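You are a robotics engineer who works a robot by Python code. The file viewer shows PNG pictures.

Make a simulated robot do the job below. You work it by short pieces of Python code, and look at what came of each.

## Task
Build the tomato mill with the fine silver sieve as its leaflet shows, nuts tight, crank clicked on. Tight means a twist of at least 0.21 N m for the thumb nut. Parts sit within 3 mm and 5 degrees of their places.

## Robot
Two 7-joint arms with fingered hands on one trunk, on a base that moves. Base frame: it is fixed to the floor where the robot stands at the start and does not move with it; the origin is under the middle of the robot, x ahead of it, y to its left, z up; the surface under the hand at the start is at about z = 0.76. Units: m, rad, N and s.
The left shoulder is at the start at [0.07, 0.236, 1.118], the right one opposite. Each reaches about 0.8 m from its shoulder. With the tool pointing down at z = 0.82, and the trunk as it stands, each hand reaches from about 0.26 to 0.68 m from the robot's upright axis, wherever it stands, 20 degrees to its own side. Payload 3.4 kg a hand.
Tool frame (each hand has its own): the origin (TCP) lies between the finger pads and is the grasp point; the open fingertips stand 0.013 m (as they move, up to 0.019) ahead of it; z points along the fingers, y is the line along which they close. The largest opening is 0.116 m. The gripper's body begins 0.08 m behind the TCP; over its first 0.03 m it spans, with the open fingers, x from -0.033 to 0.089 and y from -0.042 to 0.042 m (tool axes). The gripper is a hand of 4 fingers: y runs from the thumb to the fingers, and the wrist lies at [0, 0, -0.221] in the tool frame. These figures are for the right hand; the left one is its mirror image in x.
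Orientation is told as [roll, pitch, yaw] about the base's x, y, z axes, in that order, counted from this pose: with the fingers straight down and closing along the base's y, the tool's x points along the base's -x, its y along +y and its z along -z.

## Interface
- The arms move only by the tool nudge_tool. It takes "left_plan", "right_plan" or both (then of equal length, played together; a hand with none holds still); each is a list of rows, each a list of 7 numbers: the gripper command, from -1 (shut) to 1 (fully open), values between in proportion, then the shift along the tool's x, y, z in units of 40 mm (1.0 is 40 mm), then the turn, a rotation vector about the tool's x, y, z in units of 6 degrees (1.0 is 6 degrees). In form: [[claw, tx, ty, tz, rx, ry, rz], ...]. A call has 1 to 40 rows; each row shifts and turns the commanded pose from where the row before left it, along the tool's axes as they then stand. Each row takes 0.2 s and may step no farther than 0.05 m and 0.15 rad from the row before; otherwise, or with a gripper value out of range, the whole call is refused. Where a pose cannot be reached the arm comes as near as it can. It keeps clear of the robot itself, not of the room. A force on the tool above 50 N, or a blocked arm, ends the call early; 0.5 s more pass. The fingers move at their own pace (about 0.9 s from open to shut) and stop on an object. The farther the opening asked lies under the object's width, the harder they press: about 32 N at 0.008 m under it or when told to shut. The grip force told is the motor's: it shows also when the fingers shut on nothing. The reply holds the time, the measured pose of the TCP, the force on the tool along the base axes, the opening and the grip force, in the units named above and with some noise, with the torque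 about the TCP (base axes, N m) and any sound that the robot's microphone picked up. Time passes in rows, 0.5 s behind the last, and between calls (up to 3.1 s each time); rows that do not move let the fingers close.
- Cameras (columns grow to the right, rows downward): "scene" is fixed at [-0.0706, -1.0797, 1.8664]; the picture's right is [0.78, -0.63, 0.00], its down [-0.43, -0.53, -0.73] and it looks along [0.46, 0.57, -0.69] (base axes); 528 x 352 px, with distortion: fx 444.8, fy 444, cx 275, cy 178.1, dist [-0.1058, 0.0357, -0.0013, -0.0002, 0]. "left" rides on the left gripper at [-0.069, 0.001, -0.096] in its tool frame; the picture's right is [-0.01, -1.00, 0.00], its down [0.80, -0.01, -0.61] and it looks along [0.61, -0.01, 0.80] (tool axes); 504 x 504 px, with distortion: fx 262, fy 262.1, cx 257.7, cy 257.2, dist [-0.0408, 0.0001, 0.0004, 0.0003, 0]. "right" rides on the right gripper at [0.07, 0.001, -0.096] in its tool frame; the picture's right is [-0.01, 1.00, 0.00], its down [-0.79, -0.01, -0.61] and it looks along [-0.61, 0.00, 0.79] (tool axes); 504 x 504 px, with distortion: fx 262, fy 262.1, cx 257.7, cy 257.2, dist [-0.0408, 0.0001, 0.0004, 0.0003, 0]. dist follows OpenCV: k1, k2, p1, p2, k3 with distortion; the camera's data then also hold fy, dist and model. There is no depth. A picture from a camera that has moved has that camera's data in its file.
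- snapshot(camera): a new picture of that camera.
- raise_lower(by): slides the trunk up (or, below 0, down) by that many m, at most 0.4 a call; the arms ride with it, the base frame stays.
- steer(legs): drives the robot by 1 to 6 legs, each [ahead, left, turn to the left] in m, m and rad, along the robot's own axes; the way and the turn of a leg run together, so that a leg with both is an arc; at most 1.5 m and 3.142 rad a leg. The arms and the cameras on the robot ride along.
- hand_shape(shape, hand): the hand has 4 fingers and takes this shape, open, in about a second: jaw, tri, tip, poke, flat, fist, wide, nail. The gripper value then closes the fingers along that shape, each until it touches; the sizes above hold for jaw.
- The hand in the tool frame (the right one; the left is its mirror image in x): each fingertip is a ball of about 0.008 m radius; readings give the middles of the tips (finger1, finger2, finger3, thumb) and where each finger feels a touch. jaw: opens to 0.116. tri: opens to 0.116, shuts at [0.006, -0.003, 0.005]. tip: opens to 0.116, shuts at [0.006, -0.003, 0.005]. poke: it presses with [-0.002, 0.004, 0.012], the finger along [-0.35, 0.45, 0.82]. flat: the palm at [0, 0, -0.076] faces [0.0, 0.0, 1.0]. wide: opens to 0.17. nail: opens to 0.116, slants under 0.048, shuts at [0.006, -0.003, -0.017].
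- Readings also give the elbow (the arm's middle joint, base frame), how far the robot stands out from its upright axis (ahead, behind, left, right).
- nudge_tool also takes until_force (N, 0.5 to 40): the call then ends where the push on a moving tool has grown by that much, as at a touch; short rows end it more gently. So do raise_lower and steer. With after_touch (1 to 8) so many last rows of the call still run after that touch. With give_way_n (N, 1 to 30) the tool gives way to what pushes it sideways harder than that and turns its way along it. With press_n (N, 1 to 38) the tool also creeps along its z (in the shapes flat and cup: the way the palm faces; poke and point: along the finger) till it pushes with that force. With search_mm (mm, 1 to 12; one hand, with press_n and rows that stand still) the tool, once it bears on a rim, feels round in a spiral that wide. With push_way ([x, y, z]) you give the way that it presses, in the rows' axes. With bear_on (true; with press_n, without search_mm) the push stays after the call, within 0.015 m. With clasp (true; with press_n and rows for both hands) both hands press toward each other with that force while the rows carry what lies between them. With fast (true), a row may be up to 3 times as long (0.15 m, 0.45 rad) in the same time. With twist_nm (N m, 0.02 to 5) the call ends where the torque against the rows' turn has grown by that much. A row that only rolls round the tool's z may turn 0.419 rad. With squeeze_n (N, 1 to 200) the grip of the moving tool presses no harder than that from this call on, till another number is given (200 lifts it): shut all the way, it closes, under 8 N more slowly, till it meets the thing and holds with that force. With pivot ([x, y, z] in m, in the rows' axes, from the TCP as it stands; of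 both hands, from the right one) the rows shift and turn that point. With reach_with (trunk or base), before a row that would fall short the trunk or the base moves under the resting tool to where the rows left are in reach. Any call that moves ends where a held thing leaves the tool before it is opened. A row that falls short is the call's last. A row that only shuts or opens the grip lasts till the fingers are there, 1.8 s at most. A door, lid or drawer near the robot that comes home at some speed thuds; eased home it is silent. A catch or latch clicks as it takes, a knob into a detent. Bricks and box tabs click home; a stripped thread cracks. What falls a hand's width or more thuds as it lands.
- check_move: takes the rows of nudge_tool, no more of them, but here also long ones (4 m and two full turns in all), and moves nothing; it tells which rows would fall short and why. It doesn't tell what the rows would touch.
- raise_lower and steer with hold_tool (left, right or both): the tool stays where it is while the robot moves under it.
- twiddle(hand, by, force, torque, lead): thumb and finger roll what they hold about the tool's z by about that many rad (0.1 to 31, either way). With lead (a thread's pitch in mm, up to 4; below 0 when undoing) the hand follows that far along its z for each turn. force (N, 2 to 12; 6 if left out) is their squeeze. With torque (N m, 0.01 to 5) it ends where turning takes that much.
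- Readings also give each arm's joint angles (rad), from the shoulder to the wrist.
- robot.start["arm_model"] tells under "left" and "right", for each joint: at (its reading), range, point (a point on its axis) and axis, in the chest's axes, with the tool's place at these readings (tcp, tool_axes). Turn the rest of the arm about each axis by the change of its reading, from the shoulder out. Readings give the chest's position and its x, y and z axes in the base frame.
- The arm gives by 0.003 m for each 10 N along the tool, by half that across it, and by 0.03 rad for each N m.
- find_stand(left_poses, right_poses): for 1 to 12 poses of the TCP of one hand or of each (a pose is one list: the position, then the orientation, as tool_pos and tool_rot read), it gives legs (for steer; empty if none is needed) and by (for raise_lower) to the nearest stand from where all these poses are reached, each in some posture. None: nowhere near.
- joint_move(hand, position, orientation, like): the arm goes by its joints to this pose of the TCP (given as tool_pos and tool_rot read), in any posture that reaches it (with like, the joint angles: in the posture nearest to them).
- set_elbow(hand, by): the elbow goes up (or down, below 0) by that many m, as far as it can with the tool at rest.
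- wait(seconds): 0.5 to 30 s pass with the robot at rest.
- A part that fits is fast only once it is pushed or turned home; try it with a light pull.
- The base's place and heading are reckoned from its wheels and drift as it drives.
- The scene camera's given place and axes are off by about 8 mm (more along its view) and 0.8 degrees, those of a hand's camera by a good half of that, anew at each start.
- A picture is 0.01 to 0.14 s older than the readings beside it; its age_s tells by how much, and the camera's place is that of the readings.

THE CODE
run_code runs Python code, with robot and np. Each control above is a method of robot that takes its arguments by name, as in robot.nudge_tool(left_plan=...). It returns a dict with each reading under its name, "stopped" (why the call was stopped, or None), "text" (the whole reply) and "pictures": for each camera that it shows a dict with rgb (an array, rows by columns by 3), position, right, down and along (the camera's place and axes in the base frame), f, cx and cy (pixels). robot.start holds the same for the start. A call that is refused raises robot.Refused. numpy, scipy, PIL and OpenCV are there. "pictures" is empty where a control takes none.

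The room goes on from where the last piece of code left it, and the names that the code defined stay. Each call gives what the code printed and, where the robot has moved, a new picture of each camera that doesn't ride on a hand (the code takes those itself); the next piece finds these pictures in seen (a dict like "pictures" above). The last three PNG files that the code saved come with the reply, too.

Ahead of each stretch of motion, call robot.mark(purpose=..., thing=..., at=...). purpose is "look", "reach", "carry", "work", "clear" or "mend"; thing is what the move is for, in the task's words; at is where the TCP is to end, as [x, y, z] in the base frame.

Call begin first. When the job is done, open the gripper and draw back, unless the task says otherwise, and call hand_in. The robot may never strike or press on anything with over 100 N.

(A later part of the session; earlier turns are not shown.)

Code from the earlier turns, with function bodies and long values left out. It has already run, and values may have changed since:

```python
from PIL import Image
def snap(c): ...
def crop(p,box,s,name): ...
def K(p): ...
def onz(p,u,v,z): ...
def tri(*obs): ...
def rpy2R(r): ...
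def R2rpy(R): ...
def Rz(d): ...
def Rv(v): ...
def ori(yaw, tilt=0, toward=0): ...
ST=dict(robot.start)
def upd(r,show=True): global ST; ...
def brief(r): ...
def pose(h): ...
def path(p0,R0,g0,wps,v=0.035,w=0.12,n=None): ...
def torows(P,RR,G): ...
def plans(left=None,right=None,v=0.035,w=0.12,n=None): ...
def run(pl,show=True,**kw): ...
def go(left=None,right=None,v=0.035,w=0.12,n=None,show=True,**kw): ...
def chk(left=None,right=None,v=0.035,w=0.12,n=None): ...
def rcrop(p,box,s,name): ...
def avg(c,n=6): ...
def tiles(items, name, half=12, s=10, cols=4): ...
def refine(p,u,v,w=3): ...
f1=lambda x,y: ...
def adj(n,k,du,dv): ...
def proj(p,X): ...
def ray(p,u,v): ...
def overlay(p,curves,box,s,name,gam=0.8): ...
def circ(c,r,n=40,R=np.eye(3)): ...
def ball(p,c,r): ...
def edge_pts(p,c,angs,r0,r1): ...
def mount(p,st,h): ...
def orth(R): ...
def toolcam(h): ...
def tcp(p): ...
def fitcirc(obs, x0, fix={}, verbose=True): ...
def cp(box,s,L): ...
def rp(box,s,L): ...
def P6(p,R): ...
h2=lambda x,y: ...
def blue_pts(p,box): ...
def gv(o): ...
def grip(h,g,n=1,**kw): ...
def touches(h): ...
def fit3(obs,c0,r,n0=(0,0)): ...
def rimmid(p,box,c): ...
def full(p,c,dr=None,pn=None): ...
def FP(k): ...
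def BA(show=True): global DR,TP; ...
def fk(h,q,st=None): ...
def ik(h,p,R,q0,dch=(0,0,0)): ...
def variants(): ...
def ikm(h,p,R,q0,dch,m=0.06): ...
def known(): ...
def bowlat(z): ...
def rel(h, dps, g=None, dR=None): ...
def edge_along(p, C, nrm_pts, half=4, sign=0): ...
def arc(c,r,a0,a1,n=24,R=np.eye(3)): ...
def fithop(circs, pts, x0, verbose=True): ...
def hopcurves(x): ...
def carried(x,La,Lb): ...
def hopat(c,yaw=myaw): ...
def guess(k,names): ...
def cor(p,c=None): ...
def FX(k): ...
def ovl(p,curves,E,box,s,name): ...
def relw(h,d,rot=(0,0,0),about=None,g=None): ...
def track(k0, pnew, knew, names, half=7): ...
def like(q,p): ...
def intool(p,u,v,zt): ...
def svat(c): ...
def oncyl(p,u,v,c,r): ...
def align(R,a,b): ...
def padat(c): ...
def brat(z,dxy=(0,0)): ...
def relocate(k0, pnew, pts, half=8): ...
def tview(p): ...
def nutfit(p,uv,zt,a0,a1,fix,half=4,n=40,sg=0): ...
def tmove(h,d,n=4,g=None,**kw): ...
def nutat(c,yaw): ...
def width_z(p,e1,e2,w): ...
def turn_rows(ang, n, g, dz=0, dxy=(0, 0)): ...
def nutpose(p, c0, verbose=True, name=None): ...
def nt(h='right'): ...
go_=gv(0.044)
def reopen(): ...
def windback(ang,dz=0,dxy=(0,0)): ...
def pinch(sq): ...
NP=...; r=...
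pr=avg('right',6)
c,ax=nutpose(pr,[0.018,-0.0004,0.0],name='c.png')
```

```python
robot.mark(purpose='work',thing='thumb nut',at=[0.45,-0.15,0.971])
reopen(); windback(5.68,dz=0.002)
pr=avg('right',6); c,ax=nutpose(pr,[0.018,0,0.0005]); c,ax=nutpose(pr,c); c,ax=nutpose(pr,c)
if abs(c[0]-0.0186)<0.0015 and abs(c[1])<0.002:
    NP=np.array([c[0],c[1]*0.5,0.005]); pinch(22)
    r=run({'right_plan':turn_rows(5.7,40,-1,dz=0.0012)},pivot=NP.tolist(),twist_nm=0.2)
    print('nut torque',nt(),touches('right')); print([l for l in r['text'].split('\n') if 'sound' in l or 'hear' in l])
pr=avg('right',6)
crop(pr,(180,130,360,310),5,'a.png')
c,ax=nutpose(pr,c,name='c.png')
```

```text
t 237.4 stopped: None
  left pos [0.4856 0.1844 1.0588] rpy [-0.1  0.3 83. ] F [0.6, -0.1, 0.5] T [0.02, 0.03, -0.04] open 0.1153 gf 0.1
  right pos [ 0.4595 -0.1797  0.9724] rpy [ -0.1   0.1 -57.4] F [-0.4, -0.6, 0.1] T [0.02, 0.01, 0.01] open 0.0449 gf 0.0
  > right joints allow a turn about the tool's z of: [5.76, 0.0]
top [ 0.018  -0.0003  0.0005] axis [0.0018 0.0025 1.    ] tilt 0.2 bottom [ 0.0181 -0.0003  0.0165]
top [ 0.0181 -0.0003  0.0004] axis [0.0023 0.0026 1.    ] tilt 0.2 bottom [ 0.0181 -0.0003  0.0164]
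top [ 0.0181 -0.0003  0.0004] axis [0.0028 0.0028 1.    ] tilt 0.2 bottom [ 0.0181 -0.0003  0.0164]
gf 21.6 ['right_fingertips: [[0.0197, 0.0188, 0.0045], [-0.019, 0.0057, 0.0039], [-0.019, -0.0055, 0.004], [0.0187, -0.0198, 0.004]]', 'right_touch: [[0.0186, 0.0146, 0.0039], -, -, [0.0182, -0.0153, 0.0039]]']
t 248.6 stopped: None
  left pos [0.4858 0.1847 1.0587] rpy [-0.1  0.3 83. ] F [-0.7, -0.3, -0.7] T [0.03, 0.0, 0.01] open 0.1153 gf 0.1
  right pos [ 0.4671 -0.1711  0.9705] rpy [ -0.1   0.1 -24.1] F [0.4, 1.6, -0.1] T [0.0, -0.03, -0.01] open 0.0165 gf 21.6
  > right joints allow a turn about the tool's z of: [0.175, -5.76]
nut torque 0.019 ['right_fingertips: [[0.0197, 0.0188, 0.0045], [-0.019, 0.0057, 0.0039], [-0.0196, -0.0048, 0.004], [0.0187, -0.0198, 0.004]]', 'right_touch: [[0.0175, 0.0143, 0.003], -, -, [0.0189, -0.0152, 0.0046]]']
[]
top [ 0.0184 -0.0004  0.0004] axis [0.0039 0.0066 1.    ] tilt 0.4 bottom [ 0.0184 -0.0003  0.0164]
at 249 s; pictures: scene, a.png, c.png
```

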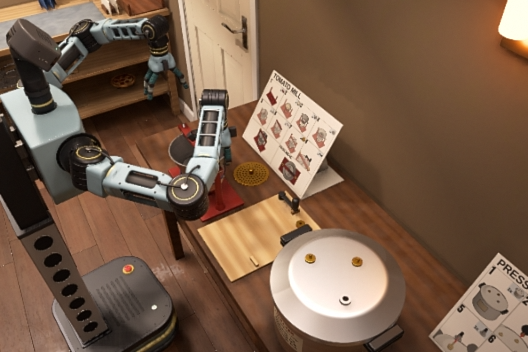

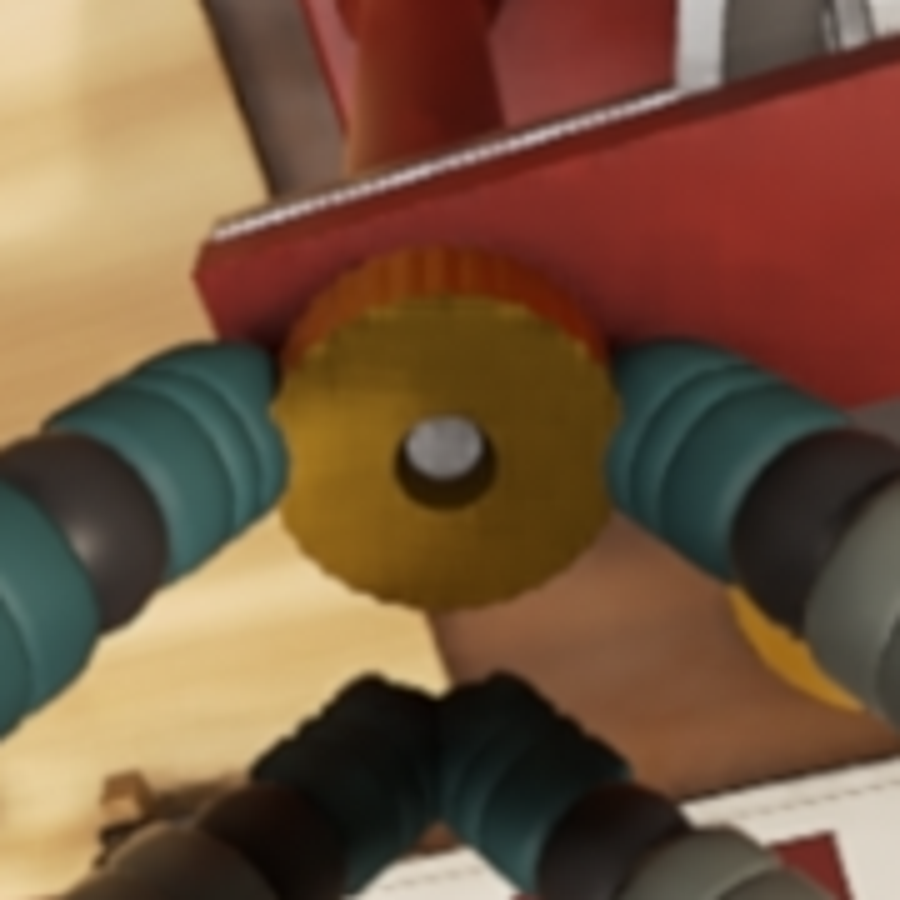

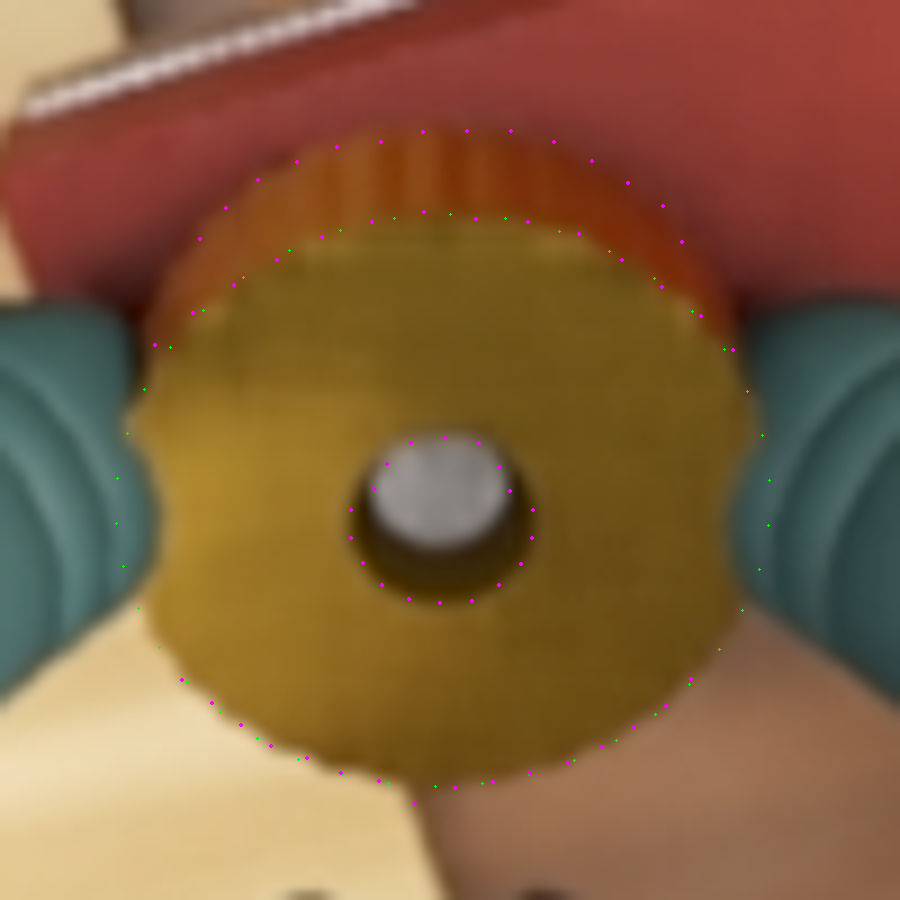

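```python
robot.mark(purpose='work',thing='thumb nut',at=[0.46,-0.18,0.971])
reopen(); windback(5.68,dz=-0.0002)
pr=avg('right',8); c,ax=nutpose(pr,[0.018,0,0.0005]); c,ax=nutpose(pr,c); c,ax=nutpose(pr,c)
pl_=avg('left',10)
crop(pr,(180,130,360,310),5,'a.png'); crop(pl_,(225,350,300,425),12,'b.png')
```

```text
t 254.7 stopped: None
  left pos [0.4855 0.1844 1.0589] rpy [-0.1  0.3 83. ] F [0.3, 0.0, 0.0] T [0.02, -0.01, -0.03] open 0.1153 gf 0.0
  right pos [ 0.461  -0.1796  0.9729] rpy [ -0.1  -0.2 -58.4] F [0.2, 0.2, 0.8] T [0.02, 0.01, -0.01] open 0.0454 gf 0.0
  > right joints allow a turn about the tool's z of: [5.76, 0.0]
top [0.0188 0.0002 0.0018] axis [-0.0003 -0.0006  1.    ] tilt 0.0 bottom [0.0188 0.0002 0.0178]
top [0.0188 0.0002 0.0019] axis [-0.0014 -0.0014  1.    ] tilt 0.1 bottom [0.0187 0.0002 0.0179]
top [0.0187 0.0002 0.0019] axis [-0.0021 -0.0013  1.    ] tilt 0.1 bottom [0.0187 0.0002 0.0179]
at 255 s; pictures: scene, a.png, b.png
```

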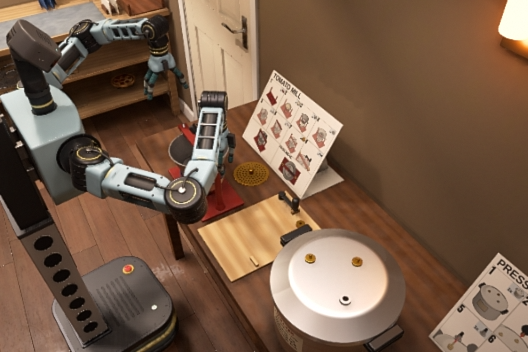

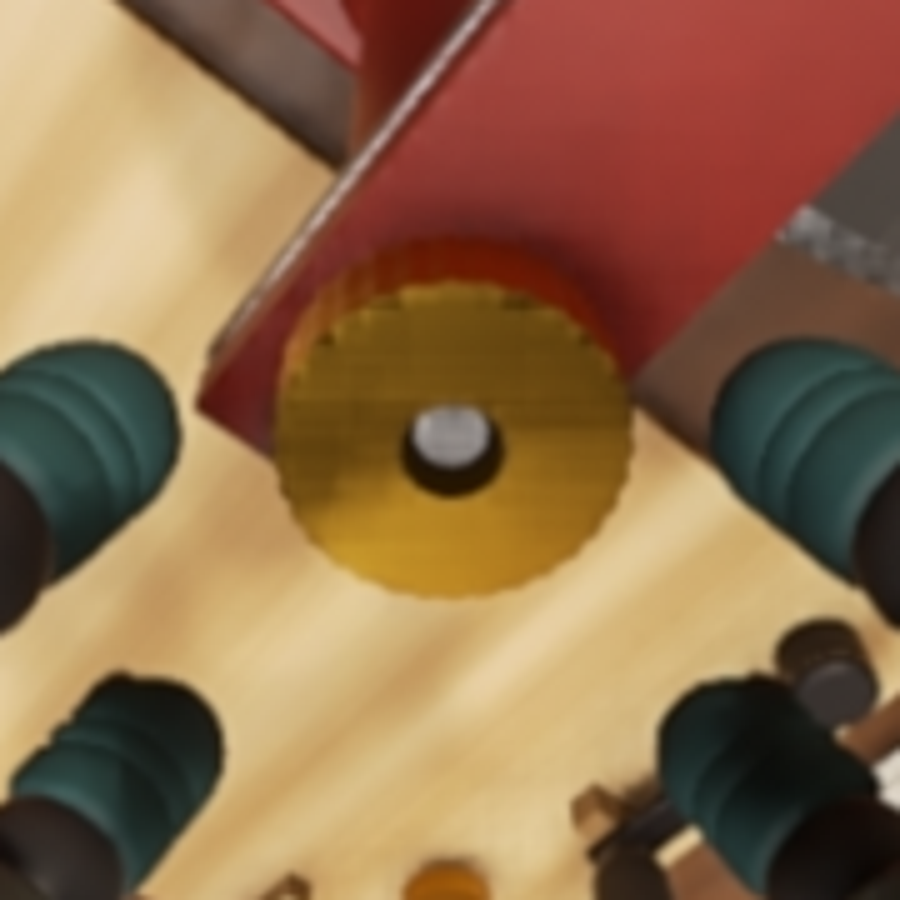

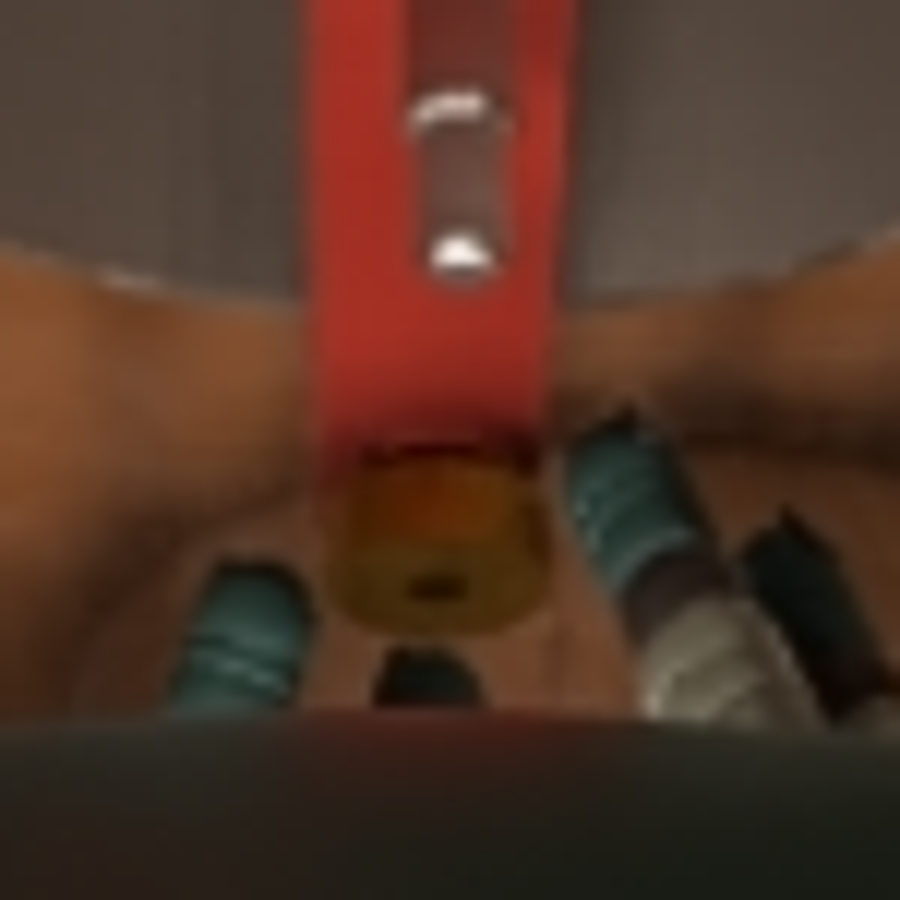

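```python
f=lambda x,y:(180+x/5-0.5,130+y/5-0.5)
print('bridge zt',width_z(pr,[f(200,402),f(510,2)],f(760,250),0.0305))
for zt in (0.014,0.016,0.018,0.020,0.022):
    A=intool(pr,*f(200,402),zt);B=intool(pr,*f(510,2),zt);C=intool(pr,*f(760,250),zt); d=(B-A)/np.linalg.norm(B-A); n_=np.array([-d[1],d[0],0])
    print(zt,'left edge',((A-c)@n_).round(4),'right edge',((C-c)@n_).round(4),'end',((A-c)@d).round(4))
```

```text
bridge zt 0.017
0.014 left edge -0.017 right edge 0.0126 end -0.0151
0.016 left edge -0.0166 right edge 0.0136 end -0.0161
0.018 left edge -0.0163 right edge 0.0145 end -0.0171
0.02 left edge -0.0159 right edge 0.0154 end -0.0182
0.022 left edge -0.0155 right edge 0.0163 end -0.0192
at 255 s; pictures: none, as the robot has not moved
```

```python
robot.mark(purpose='work',thing='thumb nut',at=[0.45,-0.15,0.970])
def pinch(sq,dz=0):
    r=run({'right_plan':[[-1,0,0,dz/0.04,0,0,0]]+[[-1,0,0,0,0,0,0]]*4},squeeze_n=sq,show=False)
    if r['right_gripper_force']<0.85*sq: r=grip('right',-1,2,show=False)
    print('gf',r['right_gripper_force'],touches('right'))
NP=np.array([0.0186,0.0,0.005]); pinch(22,0.0015)
r=run({'right_plan':turn_rows(5.7,40,-1,dz=0.001)},pivot=NP.tolist(),twist_nm=0.2)
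print('nut torque',nt(),touches('right')); print([l for l in r['text'].split('\n') if 'sound' in l or 'hear' in l])
pr=avg('right',6)
crop(pr,(180,130,360,310),5,'a.png')
c,ax=nutpose(pr,[0.0186,0,0.0005],name='c.png')
```

```text
gf 21.5 ['right_fingertips: [[0.0199, 0.0189, 0.0039], [-0.0186, 0.0043, 0.0037], [-0.0189, -0.0046, 0.0038], [0.0191, -0.0189, 0.0035]]', 'right_touch: [[0.0189, 0.0137, 0.0038], -, -, [0.0187, -0.0146, 0.0031]]']
t 263.4 stopped: stopped in row 26 (right hand): the torque grew by the amount asked; the commanded pose is now the measured one
  left pos [0.4859 0.1841 1.0585] rpy [-0.1  0.2 83. ] F [-0.6, 0.0, -0.1] T [-0.01, 0.01, 0.03] open 0.1153 gf 0.0
  right pos [ 0.446  -0.1455  0.9706] rpy [ 0.2 -0.3 98.9] F [0.4, -2.4, -0.2] T [0.08, 0.02, 0.04] open 0.0157 gf 22.4
  > right joints allow a turn about the tool's z of: [2.094, -3.665]
  > stopped in row 26 (right hand): the torque grew by the amount asked; the commanded pose is now the measured one
nut torque 0.04 ['right_fingertips: [[0.0191, 0.0188, 0.0043], [-0.019, 0.0062, 0.0047], [-0.0192, -0.0043, 0.0036], [0.0178, -0.0198, 0.0036]]', 'right_touch: [[0.0176, 0.0133, 0.0038], -, -, [0.019, -0.0152, 0.0038]]']
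[]
top [ 0.0187 -0.0007 -0.0004] axis [-0.0013 -0.0054  1.    ] tilt 0.3 bottom [ 0.0187 -0.0008  0.0156]
at 263 s; pictures: scene, a.png, c.png
```

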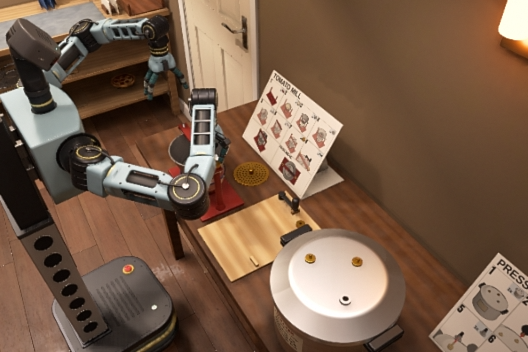

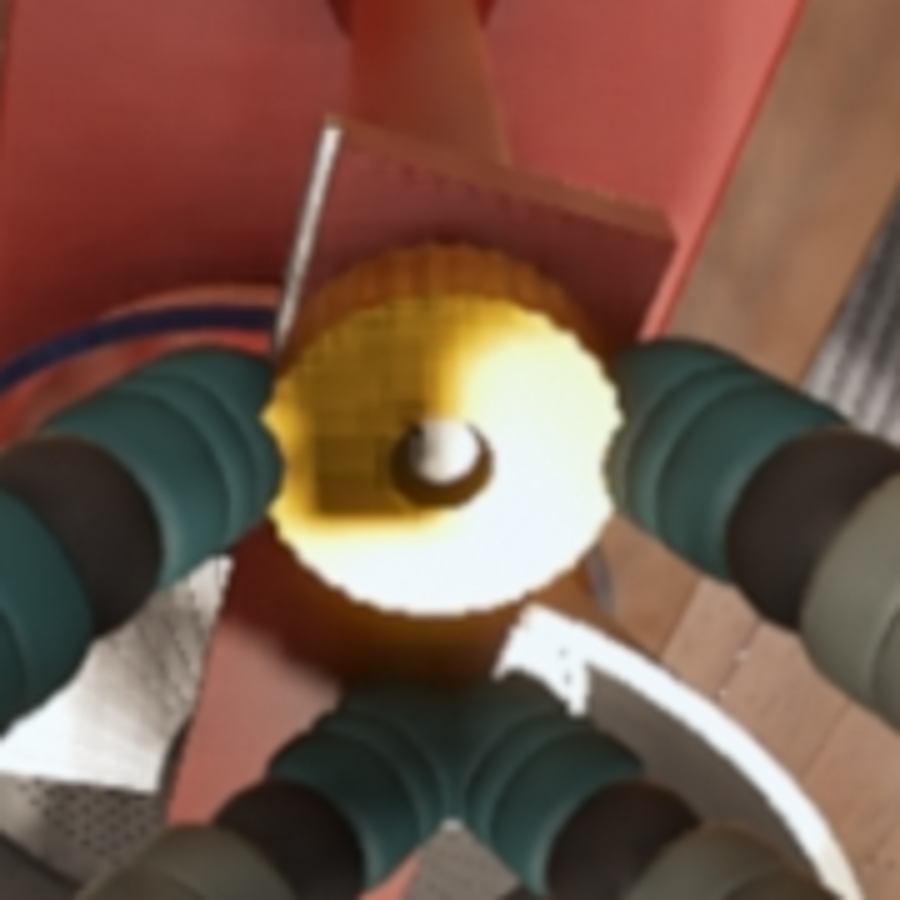

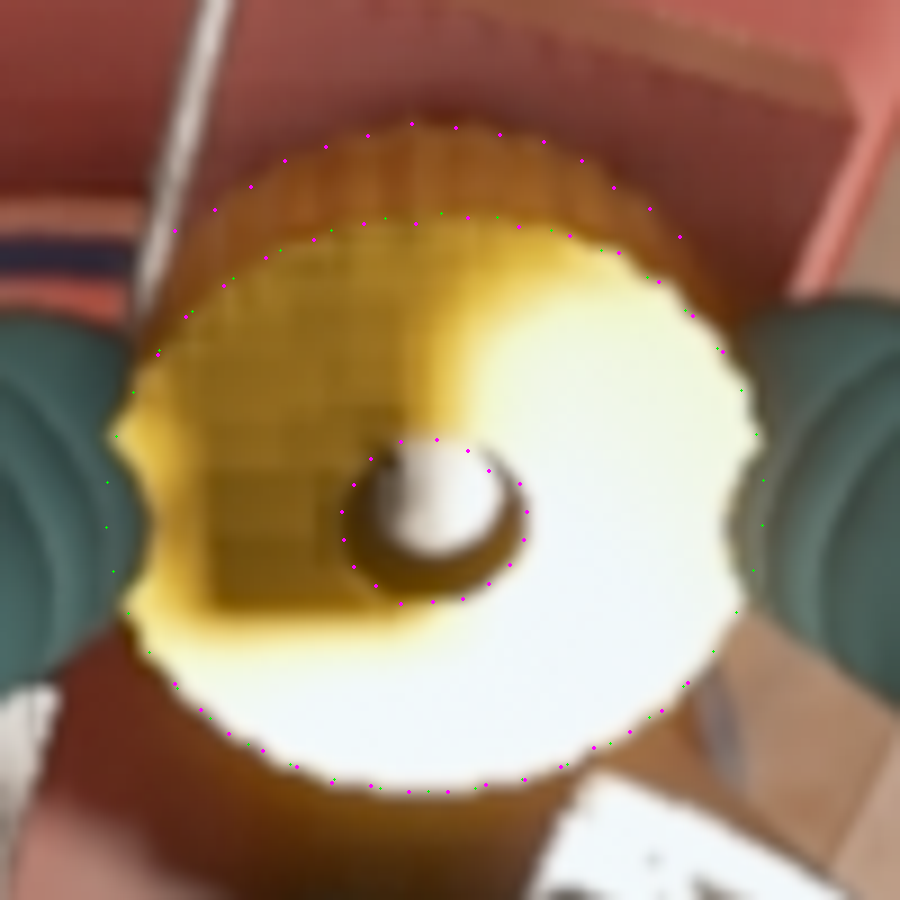

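```python
robot.mark(purpose='work',thing='thumb nut',at=[0.448,-0.145,0.970])
NP=np.array([0.0186,-0.0004,0.005])
def snug(a,n=4,**kw):
    r=run({'right_plan':[[-1,0,0,0,0,0,float(a/n/np.radians(6))]]*n+[[-1,0,0,0,0,0,0]]*3},pivot=NP.tolist(),show=False,**kw)
    print('yaw',np.degrees(r['right_tool_rot'][2]).round(1),'F',r['right_contact_force'],'T',r['right_ft_torque'],'nut',nt(),'gf',r['right_gripper_force'],r['stopped']); print(touches('right'))
    print([l for l in r['text'].split('\n') if 'sound' in l or 'hear' in l or 'mean' in l]); return r
r=snug(0.14,5,squeeze_n=32)
pr=avg('right',6); crop(pr,(180,130,360,310),5,'a.png')
```

```text
yaw 91.6 F [-1.9, -1.5, -0.9] T [0.17, 0.08, 0.25] nut 0.287 gf 31.9 None
['right_fingertips: [[0.0191, 0.0188, 0.0043], [-0.019, 0.0062, 0.0047], [-0.0183, -0.0027, 0.0037], [0.0179, -0.0204, 0.0027]]', 'right_touch: [[0.0178, 0.0124, 0.0043], -, -, [0.0177, -0.0154, 0.0025]]']
['left_mean force: [-0.18, -0.06, -0.08]', 'right_mean force: [-1.17, -2.24, -0.02]']
at 265 s; pictures: scene, a.png
```

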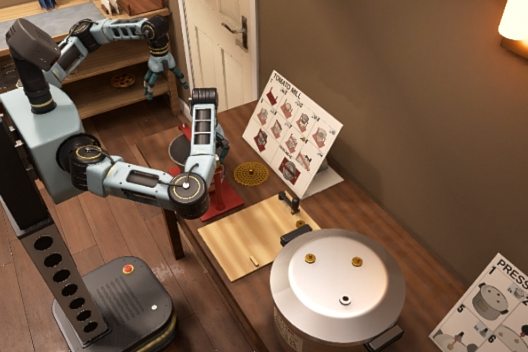

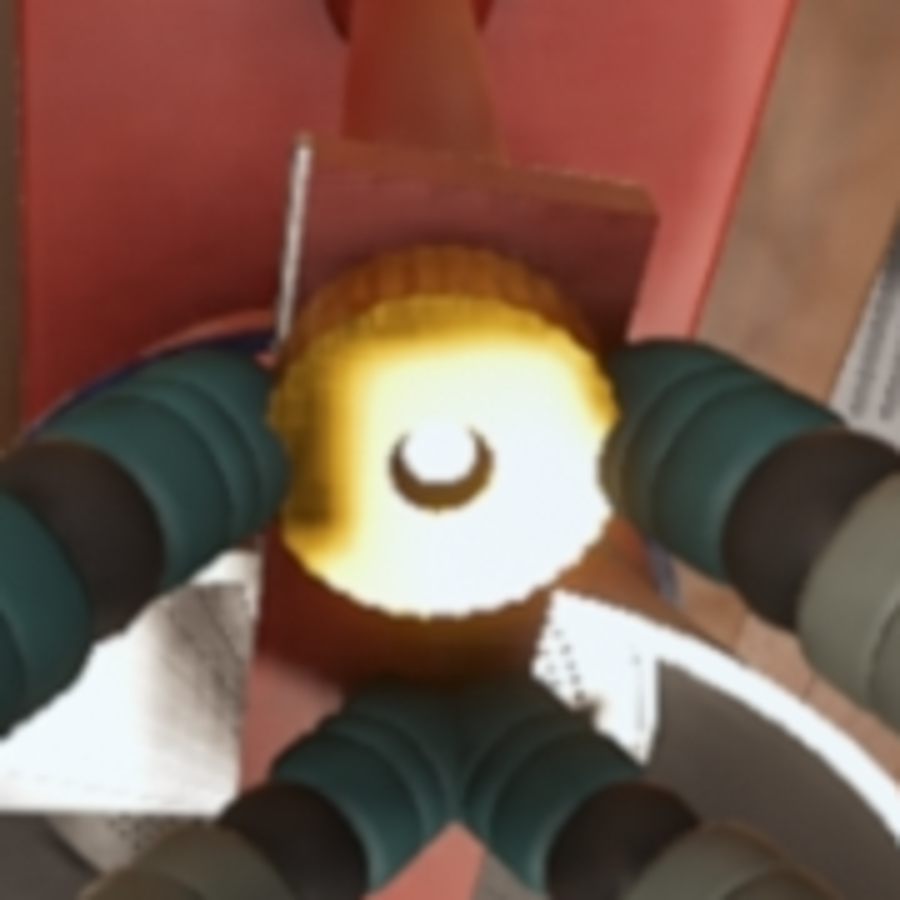

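```python
r=snug(0.055,3)
```

```text
yaw 88.6 F [-1.7, -1.3, -0.6] T [0.12, 0.05, 0.23] nut 0.262 gf 31.8 None
['right_fingertips: [[0.0191, 0.0188, 0.0043], [-0.019, 0.0062, 0.0047], [-0.0183, -0.0027, 0.0037], [0.0179, -0.0204, 0.0027]]', 'right_touch: [[0.0175, 0.0137, 0.004], -, -, [0.0176, -0.0152, 0.0022]]']
['left_mean force: [-0.13, 0.11, -0.18]', 'right_mean force: [-1.44, -2.18, 0.21]']
at 267 s; pictures: scene
```

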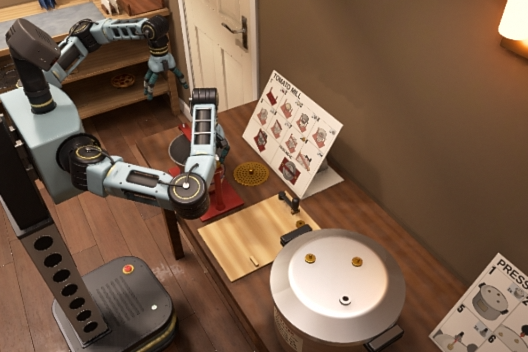

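```python
pr_prev=pr
rs=[robot.snapshot(camera='right') for _ in range(20)]
print(list(rs[0].keys()))
if 'right_ft_torque' in rs[0]:
    T=np.array([q['right_ft_torque'] for q in rs]); F=np.array([q['right_contact_force'] for q in rs])
    print(T.mean(0),T.std(0),F.mean(0),F.std(0),[q['clock'] for q in rs][::5])
    p,R=pose('right'); print('nut',(T.mean(0)-np.cross(R@NP,F.mean(0))))
pr=avg('right',8)
A=Image.fromarray(pr_prev['rgb']).crop((225,170,315,260)).resize((720,720),Image.BICUBIC); B=Image.fromarray(pr['rgb']).crop((225,170,315,260)).resize((720,720),Image.BICUBIC)
W=Image.new('RGB',(1440,720)); W.paste(A,(0,0)); W.paste(B,(720,0)); W.save('a.png')
```

```text
['stopped', 'text', 'taken', 'pictures']
at 267 s; pictures: a.png
```

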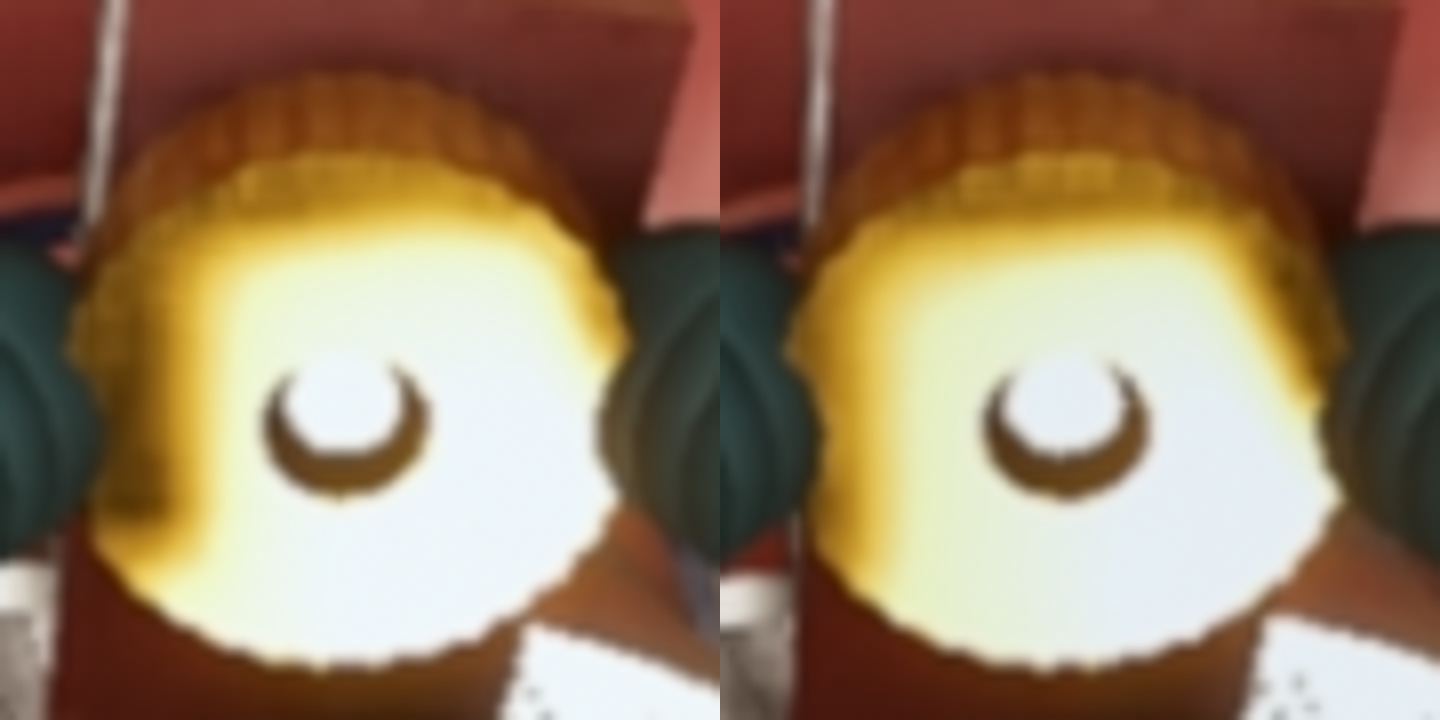

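```python
pr_prev=pr
r=snug(0.18,6)
pr=avg('right',8)
A=Image.fromarray(pr_prev['rgb']).crop((225,170,315,260)).resize((720,720),Image.BICUBIC); B=Image.fromarray(pr['rgb']).crop((225,170,315,260)).resize((720,720),Image.BICUBIC)
W=Image.new('RGB',(1440,720)); W.paste(A,(0,0)); W.paste(B,(720,0)); W.save('a.png')
```

```text
yaw 78.2 F [-1.4, -1.7, -0.3] T [0.1, 0.02, 0.31] nut 0.33 gf 31.8 None
['right_fingertips: [[0.0191, 0.0188, 0.0043], [-0.019, 0.0062, 0.0047], [-0.0183, -0.0027, 0.0037], [0.0179, -0.0204, 0.0027]]', 'right_touch: [[0.018, 0.014, 0.0034], -, -, [0.018, -0.0145, 0.0025]]']
['left_mean force: [-0.08, -0.11, 0.1]', 'right_mean force: [-1.85, -2.44, 0.18]']
at 270 s; pictures: scene, a.png
```

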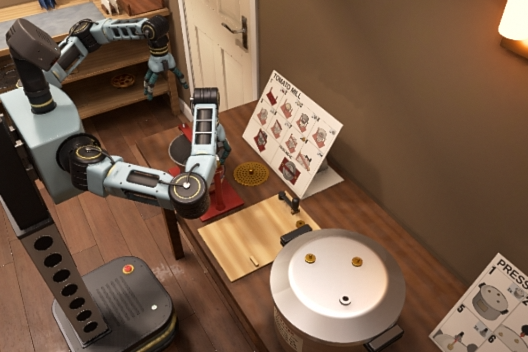

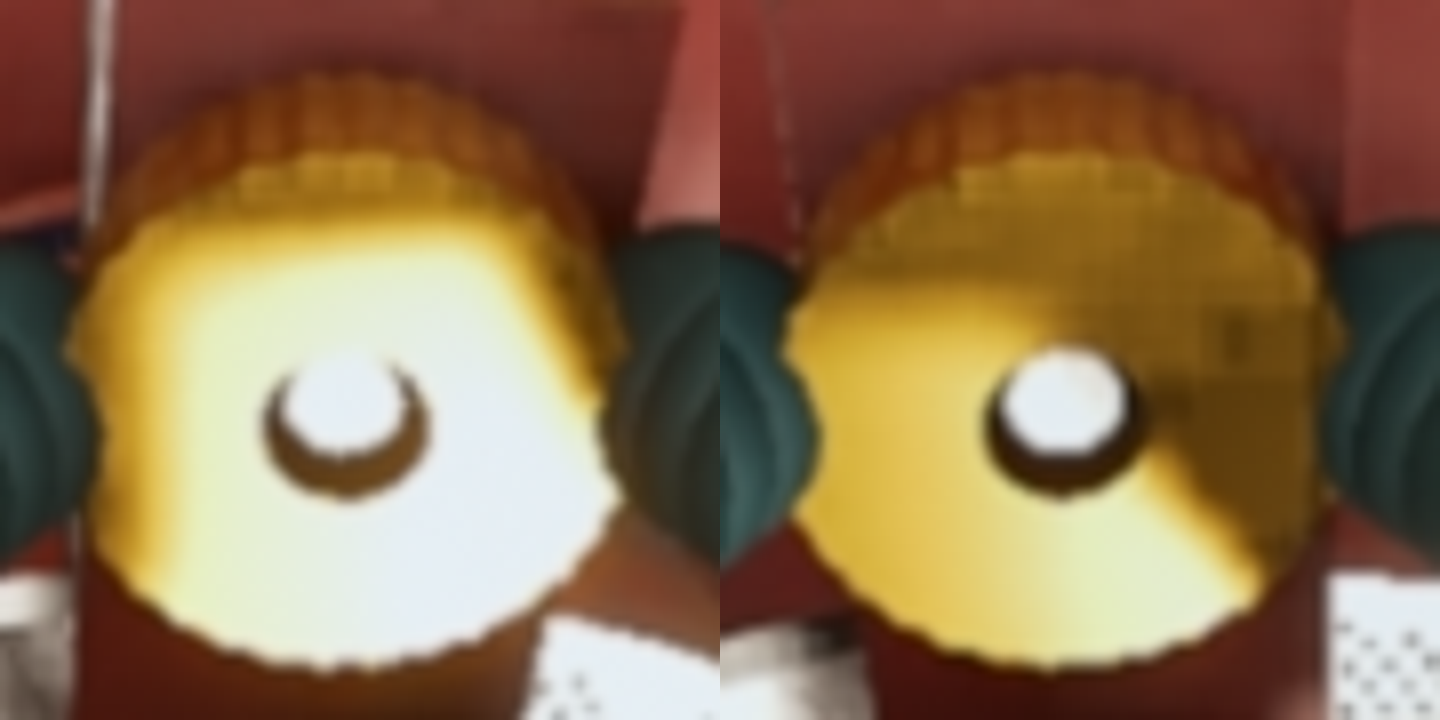

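```python
N2=np.array([0.6071,-0.3956,0.7855])
def tcp_for(P,yaw,pt=(0.0186,0,0)): R=ori(yaw); return np.array(P)-R@np.array(pt),R
p,R=pose('right')
for yaw in (64,78):
    t,Rt=tcp_for(N2,yaw)
    chk(right=[(p+[0,0,0.05],R),(t+[0,0,0.2],Rt),(t,Rt)],v=0.04)
t,Rt=tcp_for(N2,283)
chk(right=[(p+[0,0,0.05],R),((p+t)/2+[0,0,0.15],ori(180)),(t+[0,0,0.2],Rt),(t,Rt)],v=0.04,w=0.14)
```

```text
18 rows: every row is in reach
right fingertips at the last pose, as now bent (base frame): [[0.59, -0.391, 0.784], [0.617, -0.362, 0.783], [0.626, -0.366, 0.784], [0.624, -0.407, 0.785]]
17 rows: every row is in reach
right fingertips at the last pose, as now bent (base frame): [[0.588, -0.394, 0.784], [0.608, -0.36, 0.783], [0.617, -0.362, 0.784], [0.626, -0.401, 0.785]]
40 rows: right hand would fall short: row 29, 30, 31, 32, 33 (row 29: joint 7 at its end (1 is at the shoulder); short by 0.007 m and 0.07 rad; the last pose is in reach with the trunk moved by -0.1 m; with reach_with the robot looks for a place from which the rows are in reach)
right fingertips at the last pose, as now bent (base frame): [[0.624, -0.393, 0.784], [0.62, -0.433, 0.784], [0.611, -0.435, 0.785], [0.587, -0.403, 0.785]]
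at 270 s; pictures: scene
```

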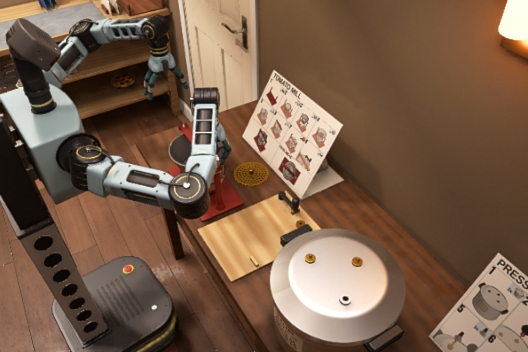

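```python
robot.mark(purpose='clear',thing='thumb nut',at=[0.45,-0.15,1.01])
r=grip('right',go_,1,show=False,squeeze_n=20)
if ST['right_opening']<0.04: r=grip('right',go_,2,show=False)
print(ST['right_opening'],touches('right'))
assert ST['right_opening']>0.04
t,Rt=tcp_for(N2,64); p,R=pose('right'); pL,RL=pose('left')
robot.mark(purpose='reach',thing='second thumb nut',at=(t+[0,0,0.085]).tolist())
WR=[(p+[0,0,0.02],R,go_),(p+[0.005,-0.01,0.042],R,go_),(np.array([0.55,-0.29,1.0]),ori(70),go_),(t+[0,0,0.13],Rt,go_),(t+[0,0,0.085],Rt,go_)]
WL=[(np.array([0.502,0.27,1.06]),ori(83),1.0)]
r=chk(left=WL,right=WR,v=0.03)
if 'every row' in r['text']: r=go(left=WL,right=WR,v=0.03)
pr=avg('right',6); Image.fromarray(pr['rgb']).resize((1008,1008),Image.BICUBIC).save('a.png')
pl_=avg('left',6); Image.fromarray(pl_['rgb']).resize((1008,1008),Image.BICUBIC).save('b.png')
```

```text
0.0444 ['right_fingertips: [[0.0189, 0.0307, 0.0045], [-0.0185, 0.0301, 0.0045], [-0.0192, -0.0306, 0.0053], [0.0189, -0.0313, 0.0053]]']
17 rows: every row is in reach
left fingertips at the last pose, as now bent (base frame): [[0.437, 0.296, 1.056], [0.433, 0.259, 1.055], [0.564, 0.242, 1.056], [0.568, 0.28, 1.055]]
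right fingertips at the last pose, as now bent (base frame): [[0.579, -0.384, 0.866], [0.596, -0.35, 0.867], [0.65, -0.376, 0.866], [0.633, -0.411, 0.866]]
t 275.6 stopped: None
  left pos [0.5003 0.2683 1.0604] rpy [-0.1  0.3 83. ] F [-0.1, 0.9, -0.9] T [-0.01, 0.04, 0.01] open 0.1153 gf 0.1
  right pos [ 0.6162 -0.3806  0.8723] rpy [-0.1  0.1 63.9] F [-0.4, -0.5, 0.1] T [0.01, 0.01, 0.01] open 0.044 gf 0.1
  > left joints allow a turn about the tool's z of: [3.84, -2.269]
  > right joints allow a turn about the tool's z of: [2.618, -3.316]
at 276 s; pictures: scene, a.png, b.png
```

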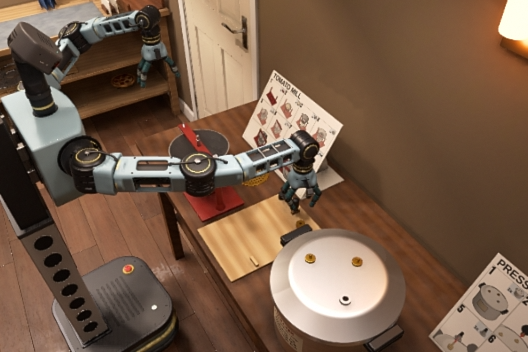

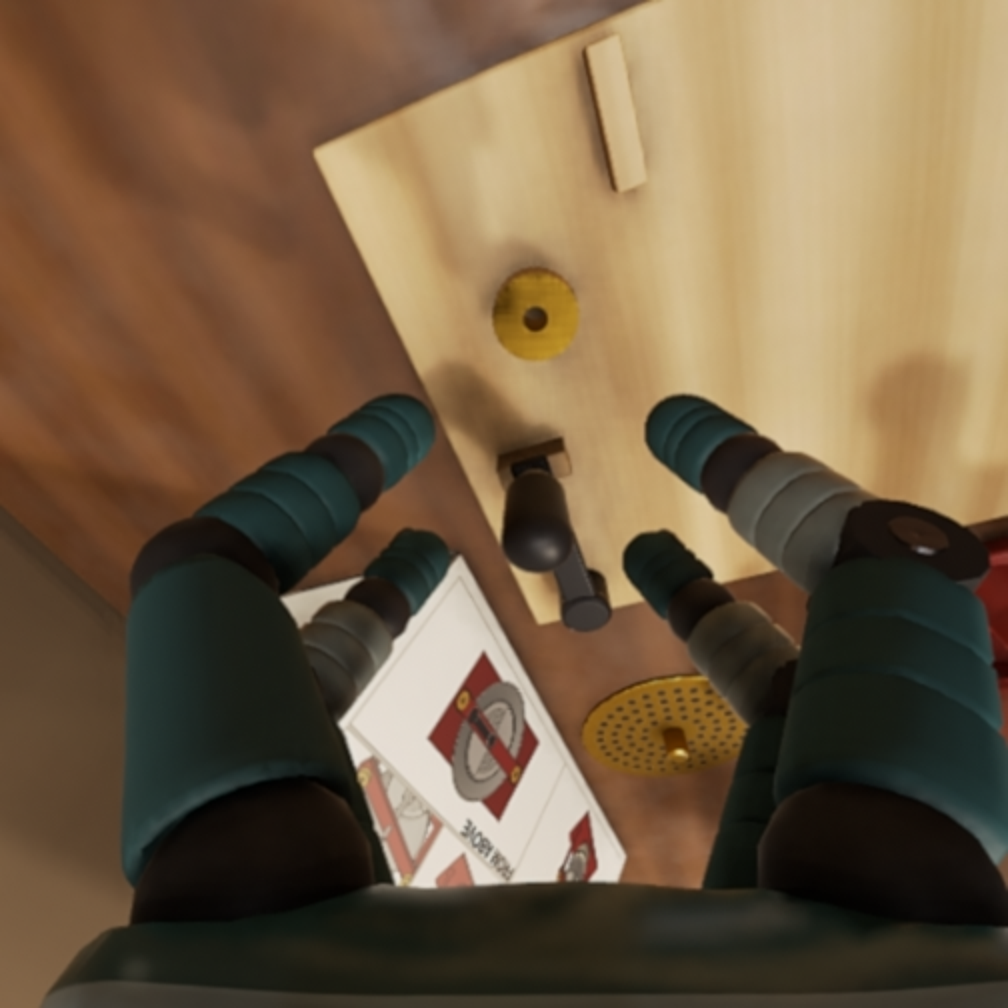

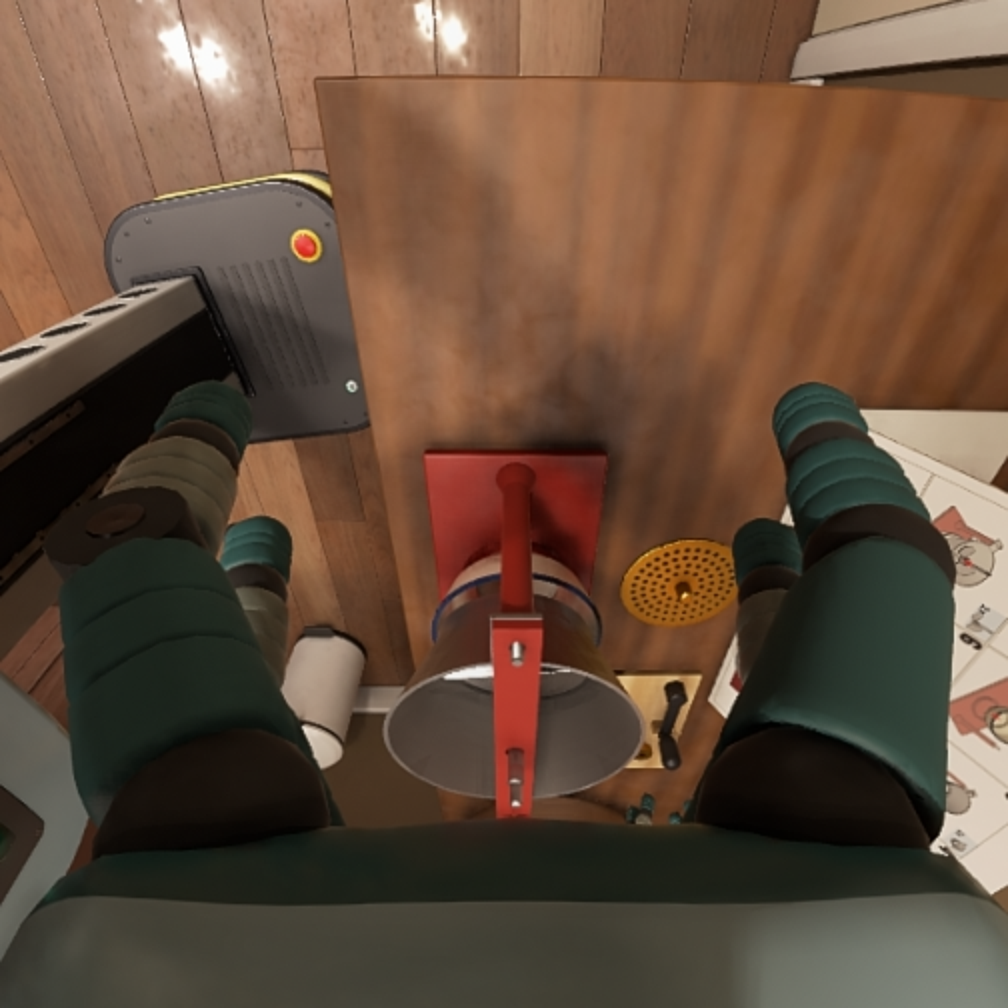

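```python
RH1=pr
crop(pr,(225,120,335,330),5,'a.png')
q=cor(pr); print('tcp',tcp(pr)[0],pose('right')[0])
print('nut',onz(q,535/2-.25,319/2-.25,0.7855))
```

```text
tcp [ 0.6158 -0.3803  0.8734] [ 0.6162 -0.3806  0.8723]
nut [ 0.6071 -0.3963  0.7855]
at 276 s; pictures: a.png
```

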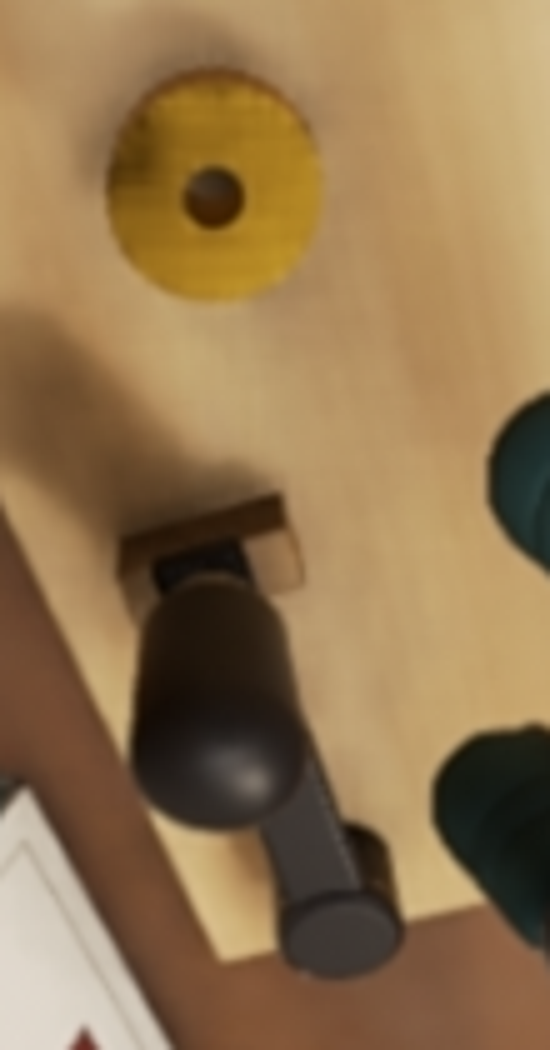

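```python
f=lambda x,y:(225+x/5-0.5,120+y/5-0.5)
n2=onz(q,*f(214,197),0.7855); print('nut',n2)
for nm,xy,z in [('rest foot L',(120,541),.7698),('rest foot R',(282,493),.7698),('rest top L',(118,575),.780),('rest top R',(286,530),.780),('rest top R far',(304,585),.780),('hub top',(339,933),.7866),('hub top',(339,933),.795),('hub foot',(350,862),.7698),('knob',(218,750),.815),('knob',(218,750),.825),('arm end',(200,548),.780)]:
    X=onz(q,*f(*xy),z); print(nm,X,'in grasp frame',(Rt.T@(X-(n2-Rt@[0.0186,0,0]))).round(4))
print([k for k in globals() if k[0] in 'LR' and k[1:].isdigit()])
```

```text
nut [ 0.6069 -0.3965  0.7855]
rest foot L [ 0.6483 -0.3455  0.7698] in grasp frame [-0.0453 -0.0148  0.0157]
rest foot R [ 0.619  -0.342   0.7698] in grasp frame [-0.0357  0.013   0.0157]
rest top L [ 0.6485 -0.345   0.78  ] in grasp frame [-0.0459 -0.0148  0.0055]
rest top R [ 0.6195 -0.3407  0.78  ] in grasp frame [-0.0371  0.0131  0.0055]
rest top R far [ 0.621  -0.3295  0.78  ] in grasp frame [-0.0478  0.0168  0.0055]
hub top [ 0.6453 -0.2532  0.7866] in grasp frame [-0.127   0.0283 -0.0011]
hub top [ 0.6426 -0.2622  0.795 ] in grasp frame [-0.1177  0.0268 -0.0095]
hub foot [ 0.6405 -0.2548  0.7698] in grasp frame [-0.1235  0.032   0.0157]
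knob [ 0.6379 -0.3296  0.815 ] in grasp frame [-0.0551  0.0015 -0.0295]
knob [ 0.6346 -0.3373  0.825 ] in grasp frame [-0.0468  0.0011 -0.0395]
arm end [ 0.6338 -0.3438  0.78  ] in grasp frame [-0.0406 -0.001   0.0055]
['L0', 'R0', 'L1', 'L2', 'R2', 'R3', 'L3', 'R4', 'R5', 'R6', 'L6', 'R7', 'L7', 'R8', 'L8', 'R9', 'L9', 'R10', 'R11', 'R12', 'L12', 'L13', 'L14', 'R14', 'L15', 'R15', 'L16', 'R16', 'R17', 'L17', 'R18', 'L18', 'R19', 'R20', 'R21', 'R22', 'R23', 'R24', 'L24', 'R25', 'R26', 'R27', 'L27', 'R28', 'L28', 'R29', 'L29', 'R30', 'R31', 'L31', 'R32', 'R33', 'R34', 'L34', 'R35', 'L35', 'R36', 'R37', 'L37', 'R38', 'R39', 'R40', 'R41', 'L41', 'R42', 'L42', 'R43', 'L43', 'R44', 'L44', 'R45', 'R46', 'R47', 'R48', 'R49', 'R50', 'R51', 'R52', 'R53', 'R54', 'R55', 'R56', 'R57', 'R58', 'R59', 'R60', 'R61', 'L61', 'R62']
at 276 s; pictures: none, as the robot has not moved
```

```python
t,Rt=tcp_for(n2,64,(0.0188,0,0.0015))
robot.mark(purpose='reach',thing='second thumb nut',at=t.tolist())
r=go(right=[(t+[0,0,0.03],Rt,go_),(t,Rt,go_)],v=0.014)
print(touches('right'))
pr=avg('right',8); c,ax=nutpose(pr,[0.0186,0,0.0015]); c,ax=nutpose(pr,c); c,ax=nutpose(pr,c); c,ax=nutpose(pr,c,name='c.png')
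Image.fromarray(pr['rgb']).resize((1008,1008),Image.BICUBIC).save('a.png'); RH2=pr
```

```text
t 278.0 stopped: None
  left pos [0.5004 0.2686 1.0603] rpy [-0.1  0.3 83. ] F [-0.4, 0.1, 0.7] T [-0.01, 0.04, 0.01] open 0.1153 gf 0.0
  right pos [ 0.6137 -0.3797  0.7857] rpy [-0.1  0.1 63.9] F [0.4, -0.3, 0.0] T [-0.01, 0.0, 0.01] open 0.044 gf 0.0
  > right joints allow a turn about the tool's z of: [2.967, -3.142]
['right_fingertips: [[0.019, 0.0302, 0.0051], [-0.0185, 0.0301, 0.0045], [-0.0192, -0.0306, 0.0053], [0.0193, -0.03, 0.0052]]']
top [0.0177 0.0007 0.0022] axis [-0.0027 -0.0181  0.9998] tilt 1.0 bottom [0.0177 0.0004 0.0182]
top [0.0177 0.0007 0.0023] axis [-0.0041 -0.0178  0.9998] tilt 1.0 bottom [0.0176 0.0004 0.0183]
top [0.0177 0.0007 0.0023] axis [-0.0041 -0.0185  0.9998] tilt 1.1 bottom [0.0176 0.0004 0.0183]
top [0.0177 0.0007 0.0023] axis [-0.0045 -0.0189  0.9998] tilt 1.1 bottom [0.0176 0.0004 0.0183]
at 278 s; pictures: scene, c.png, a.png
```

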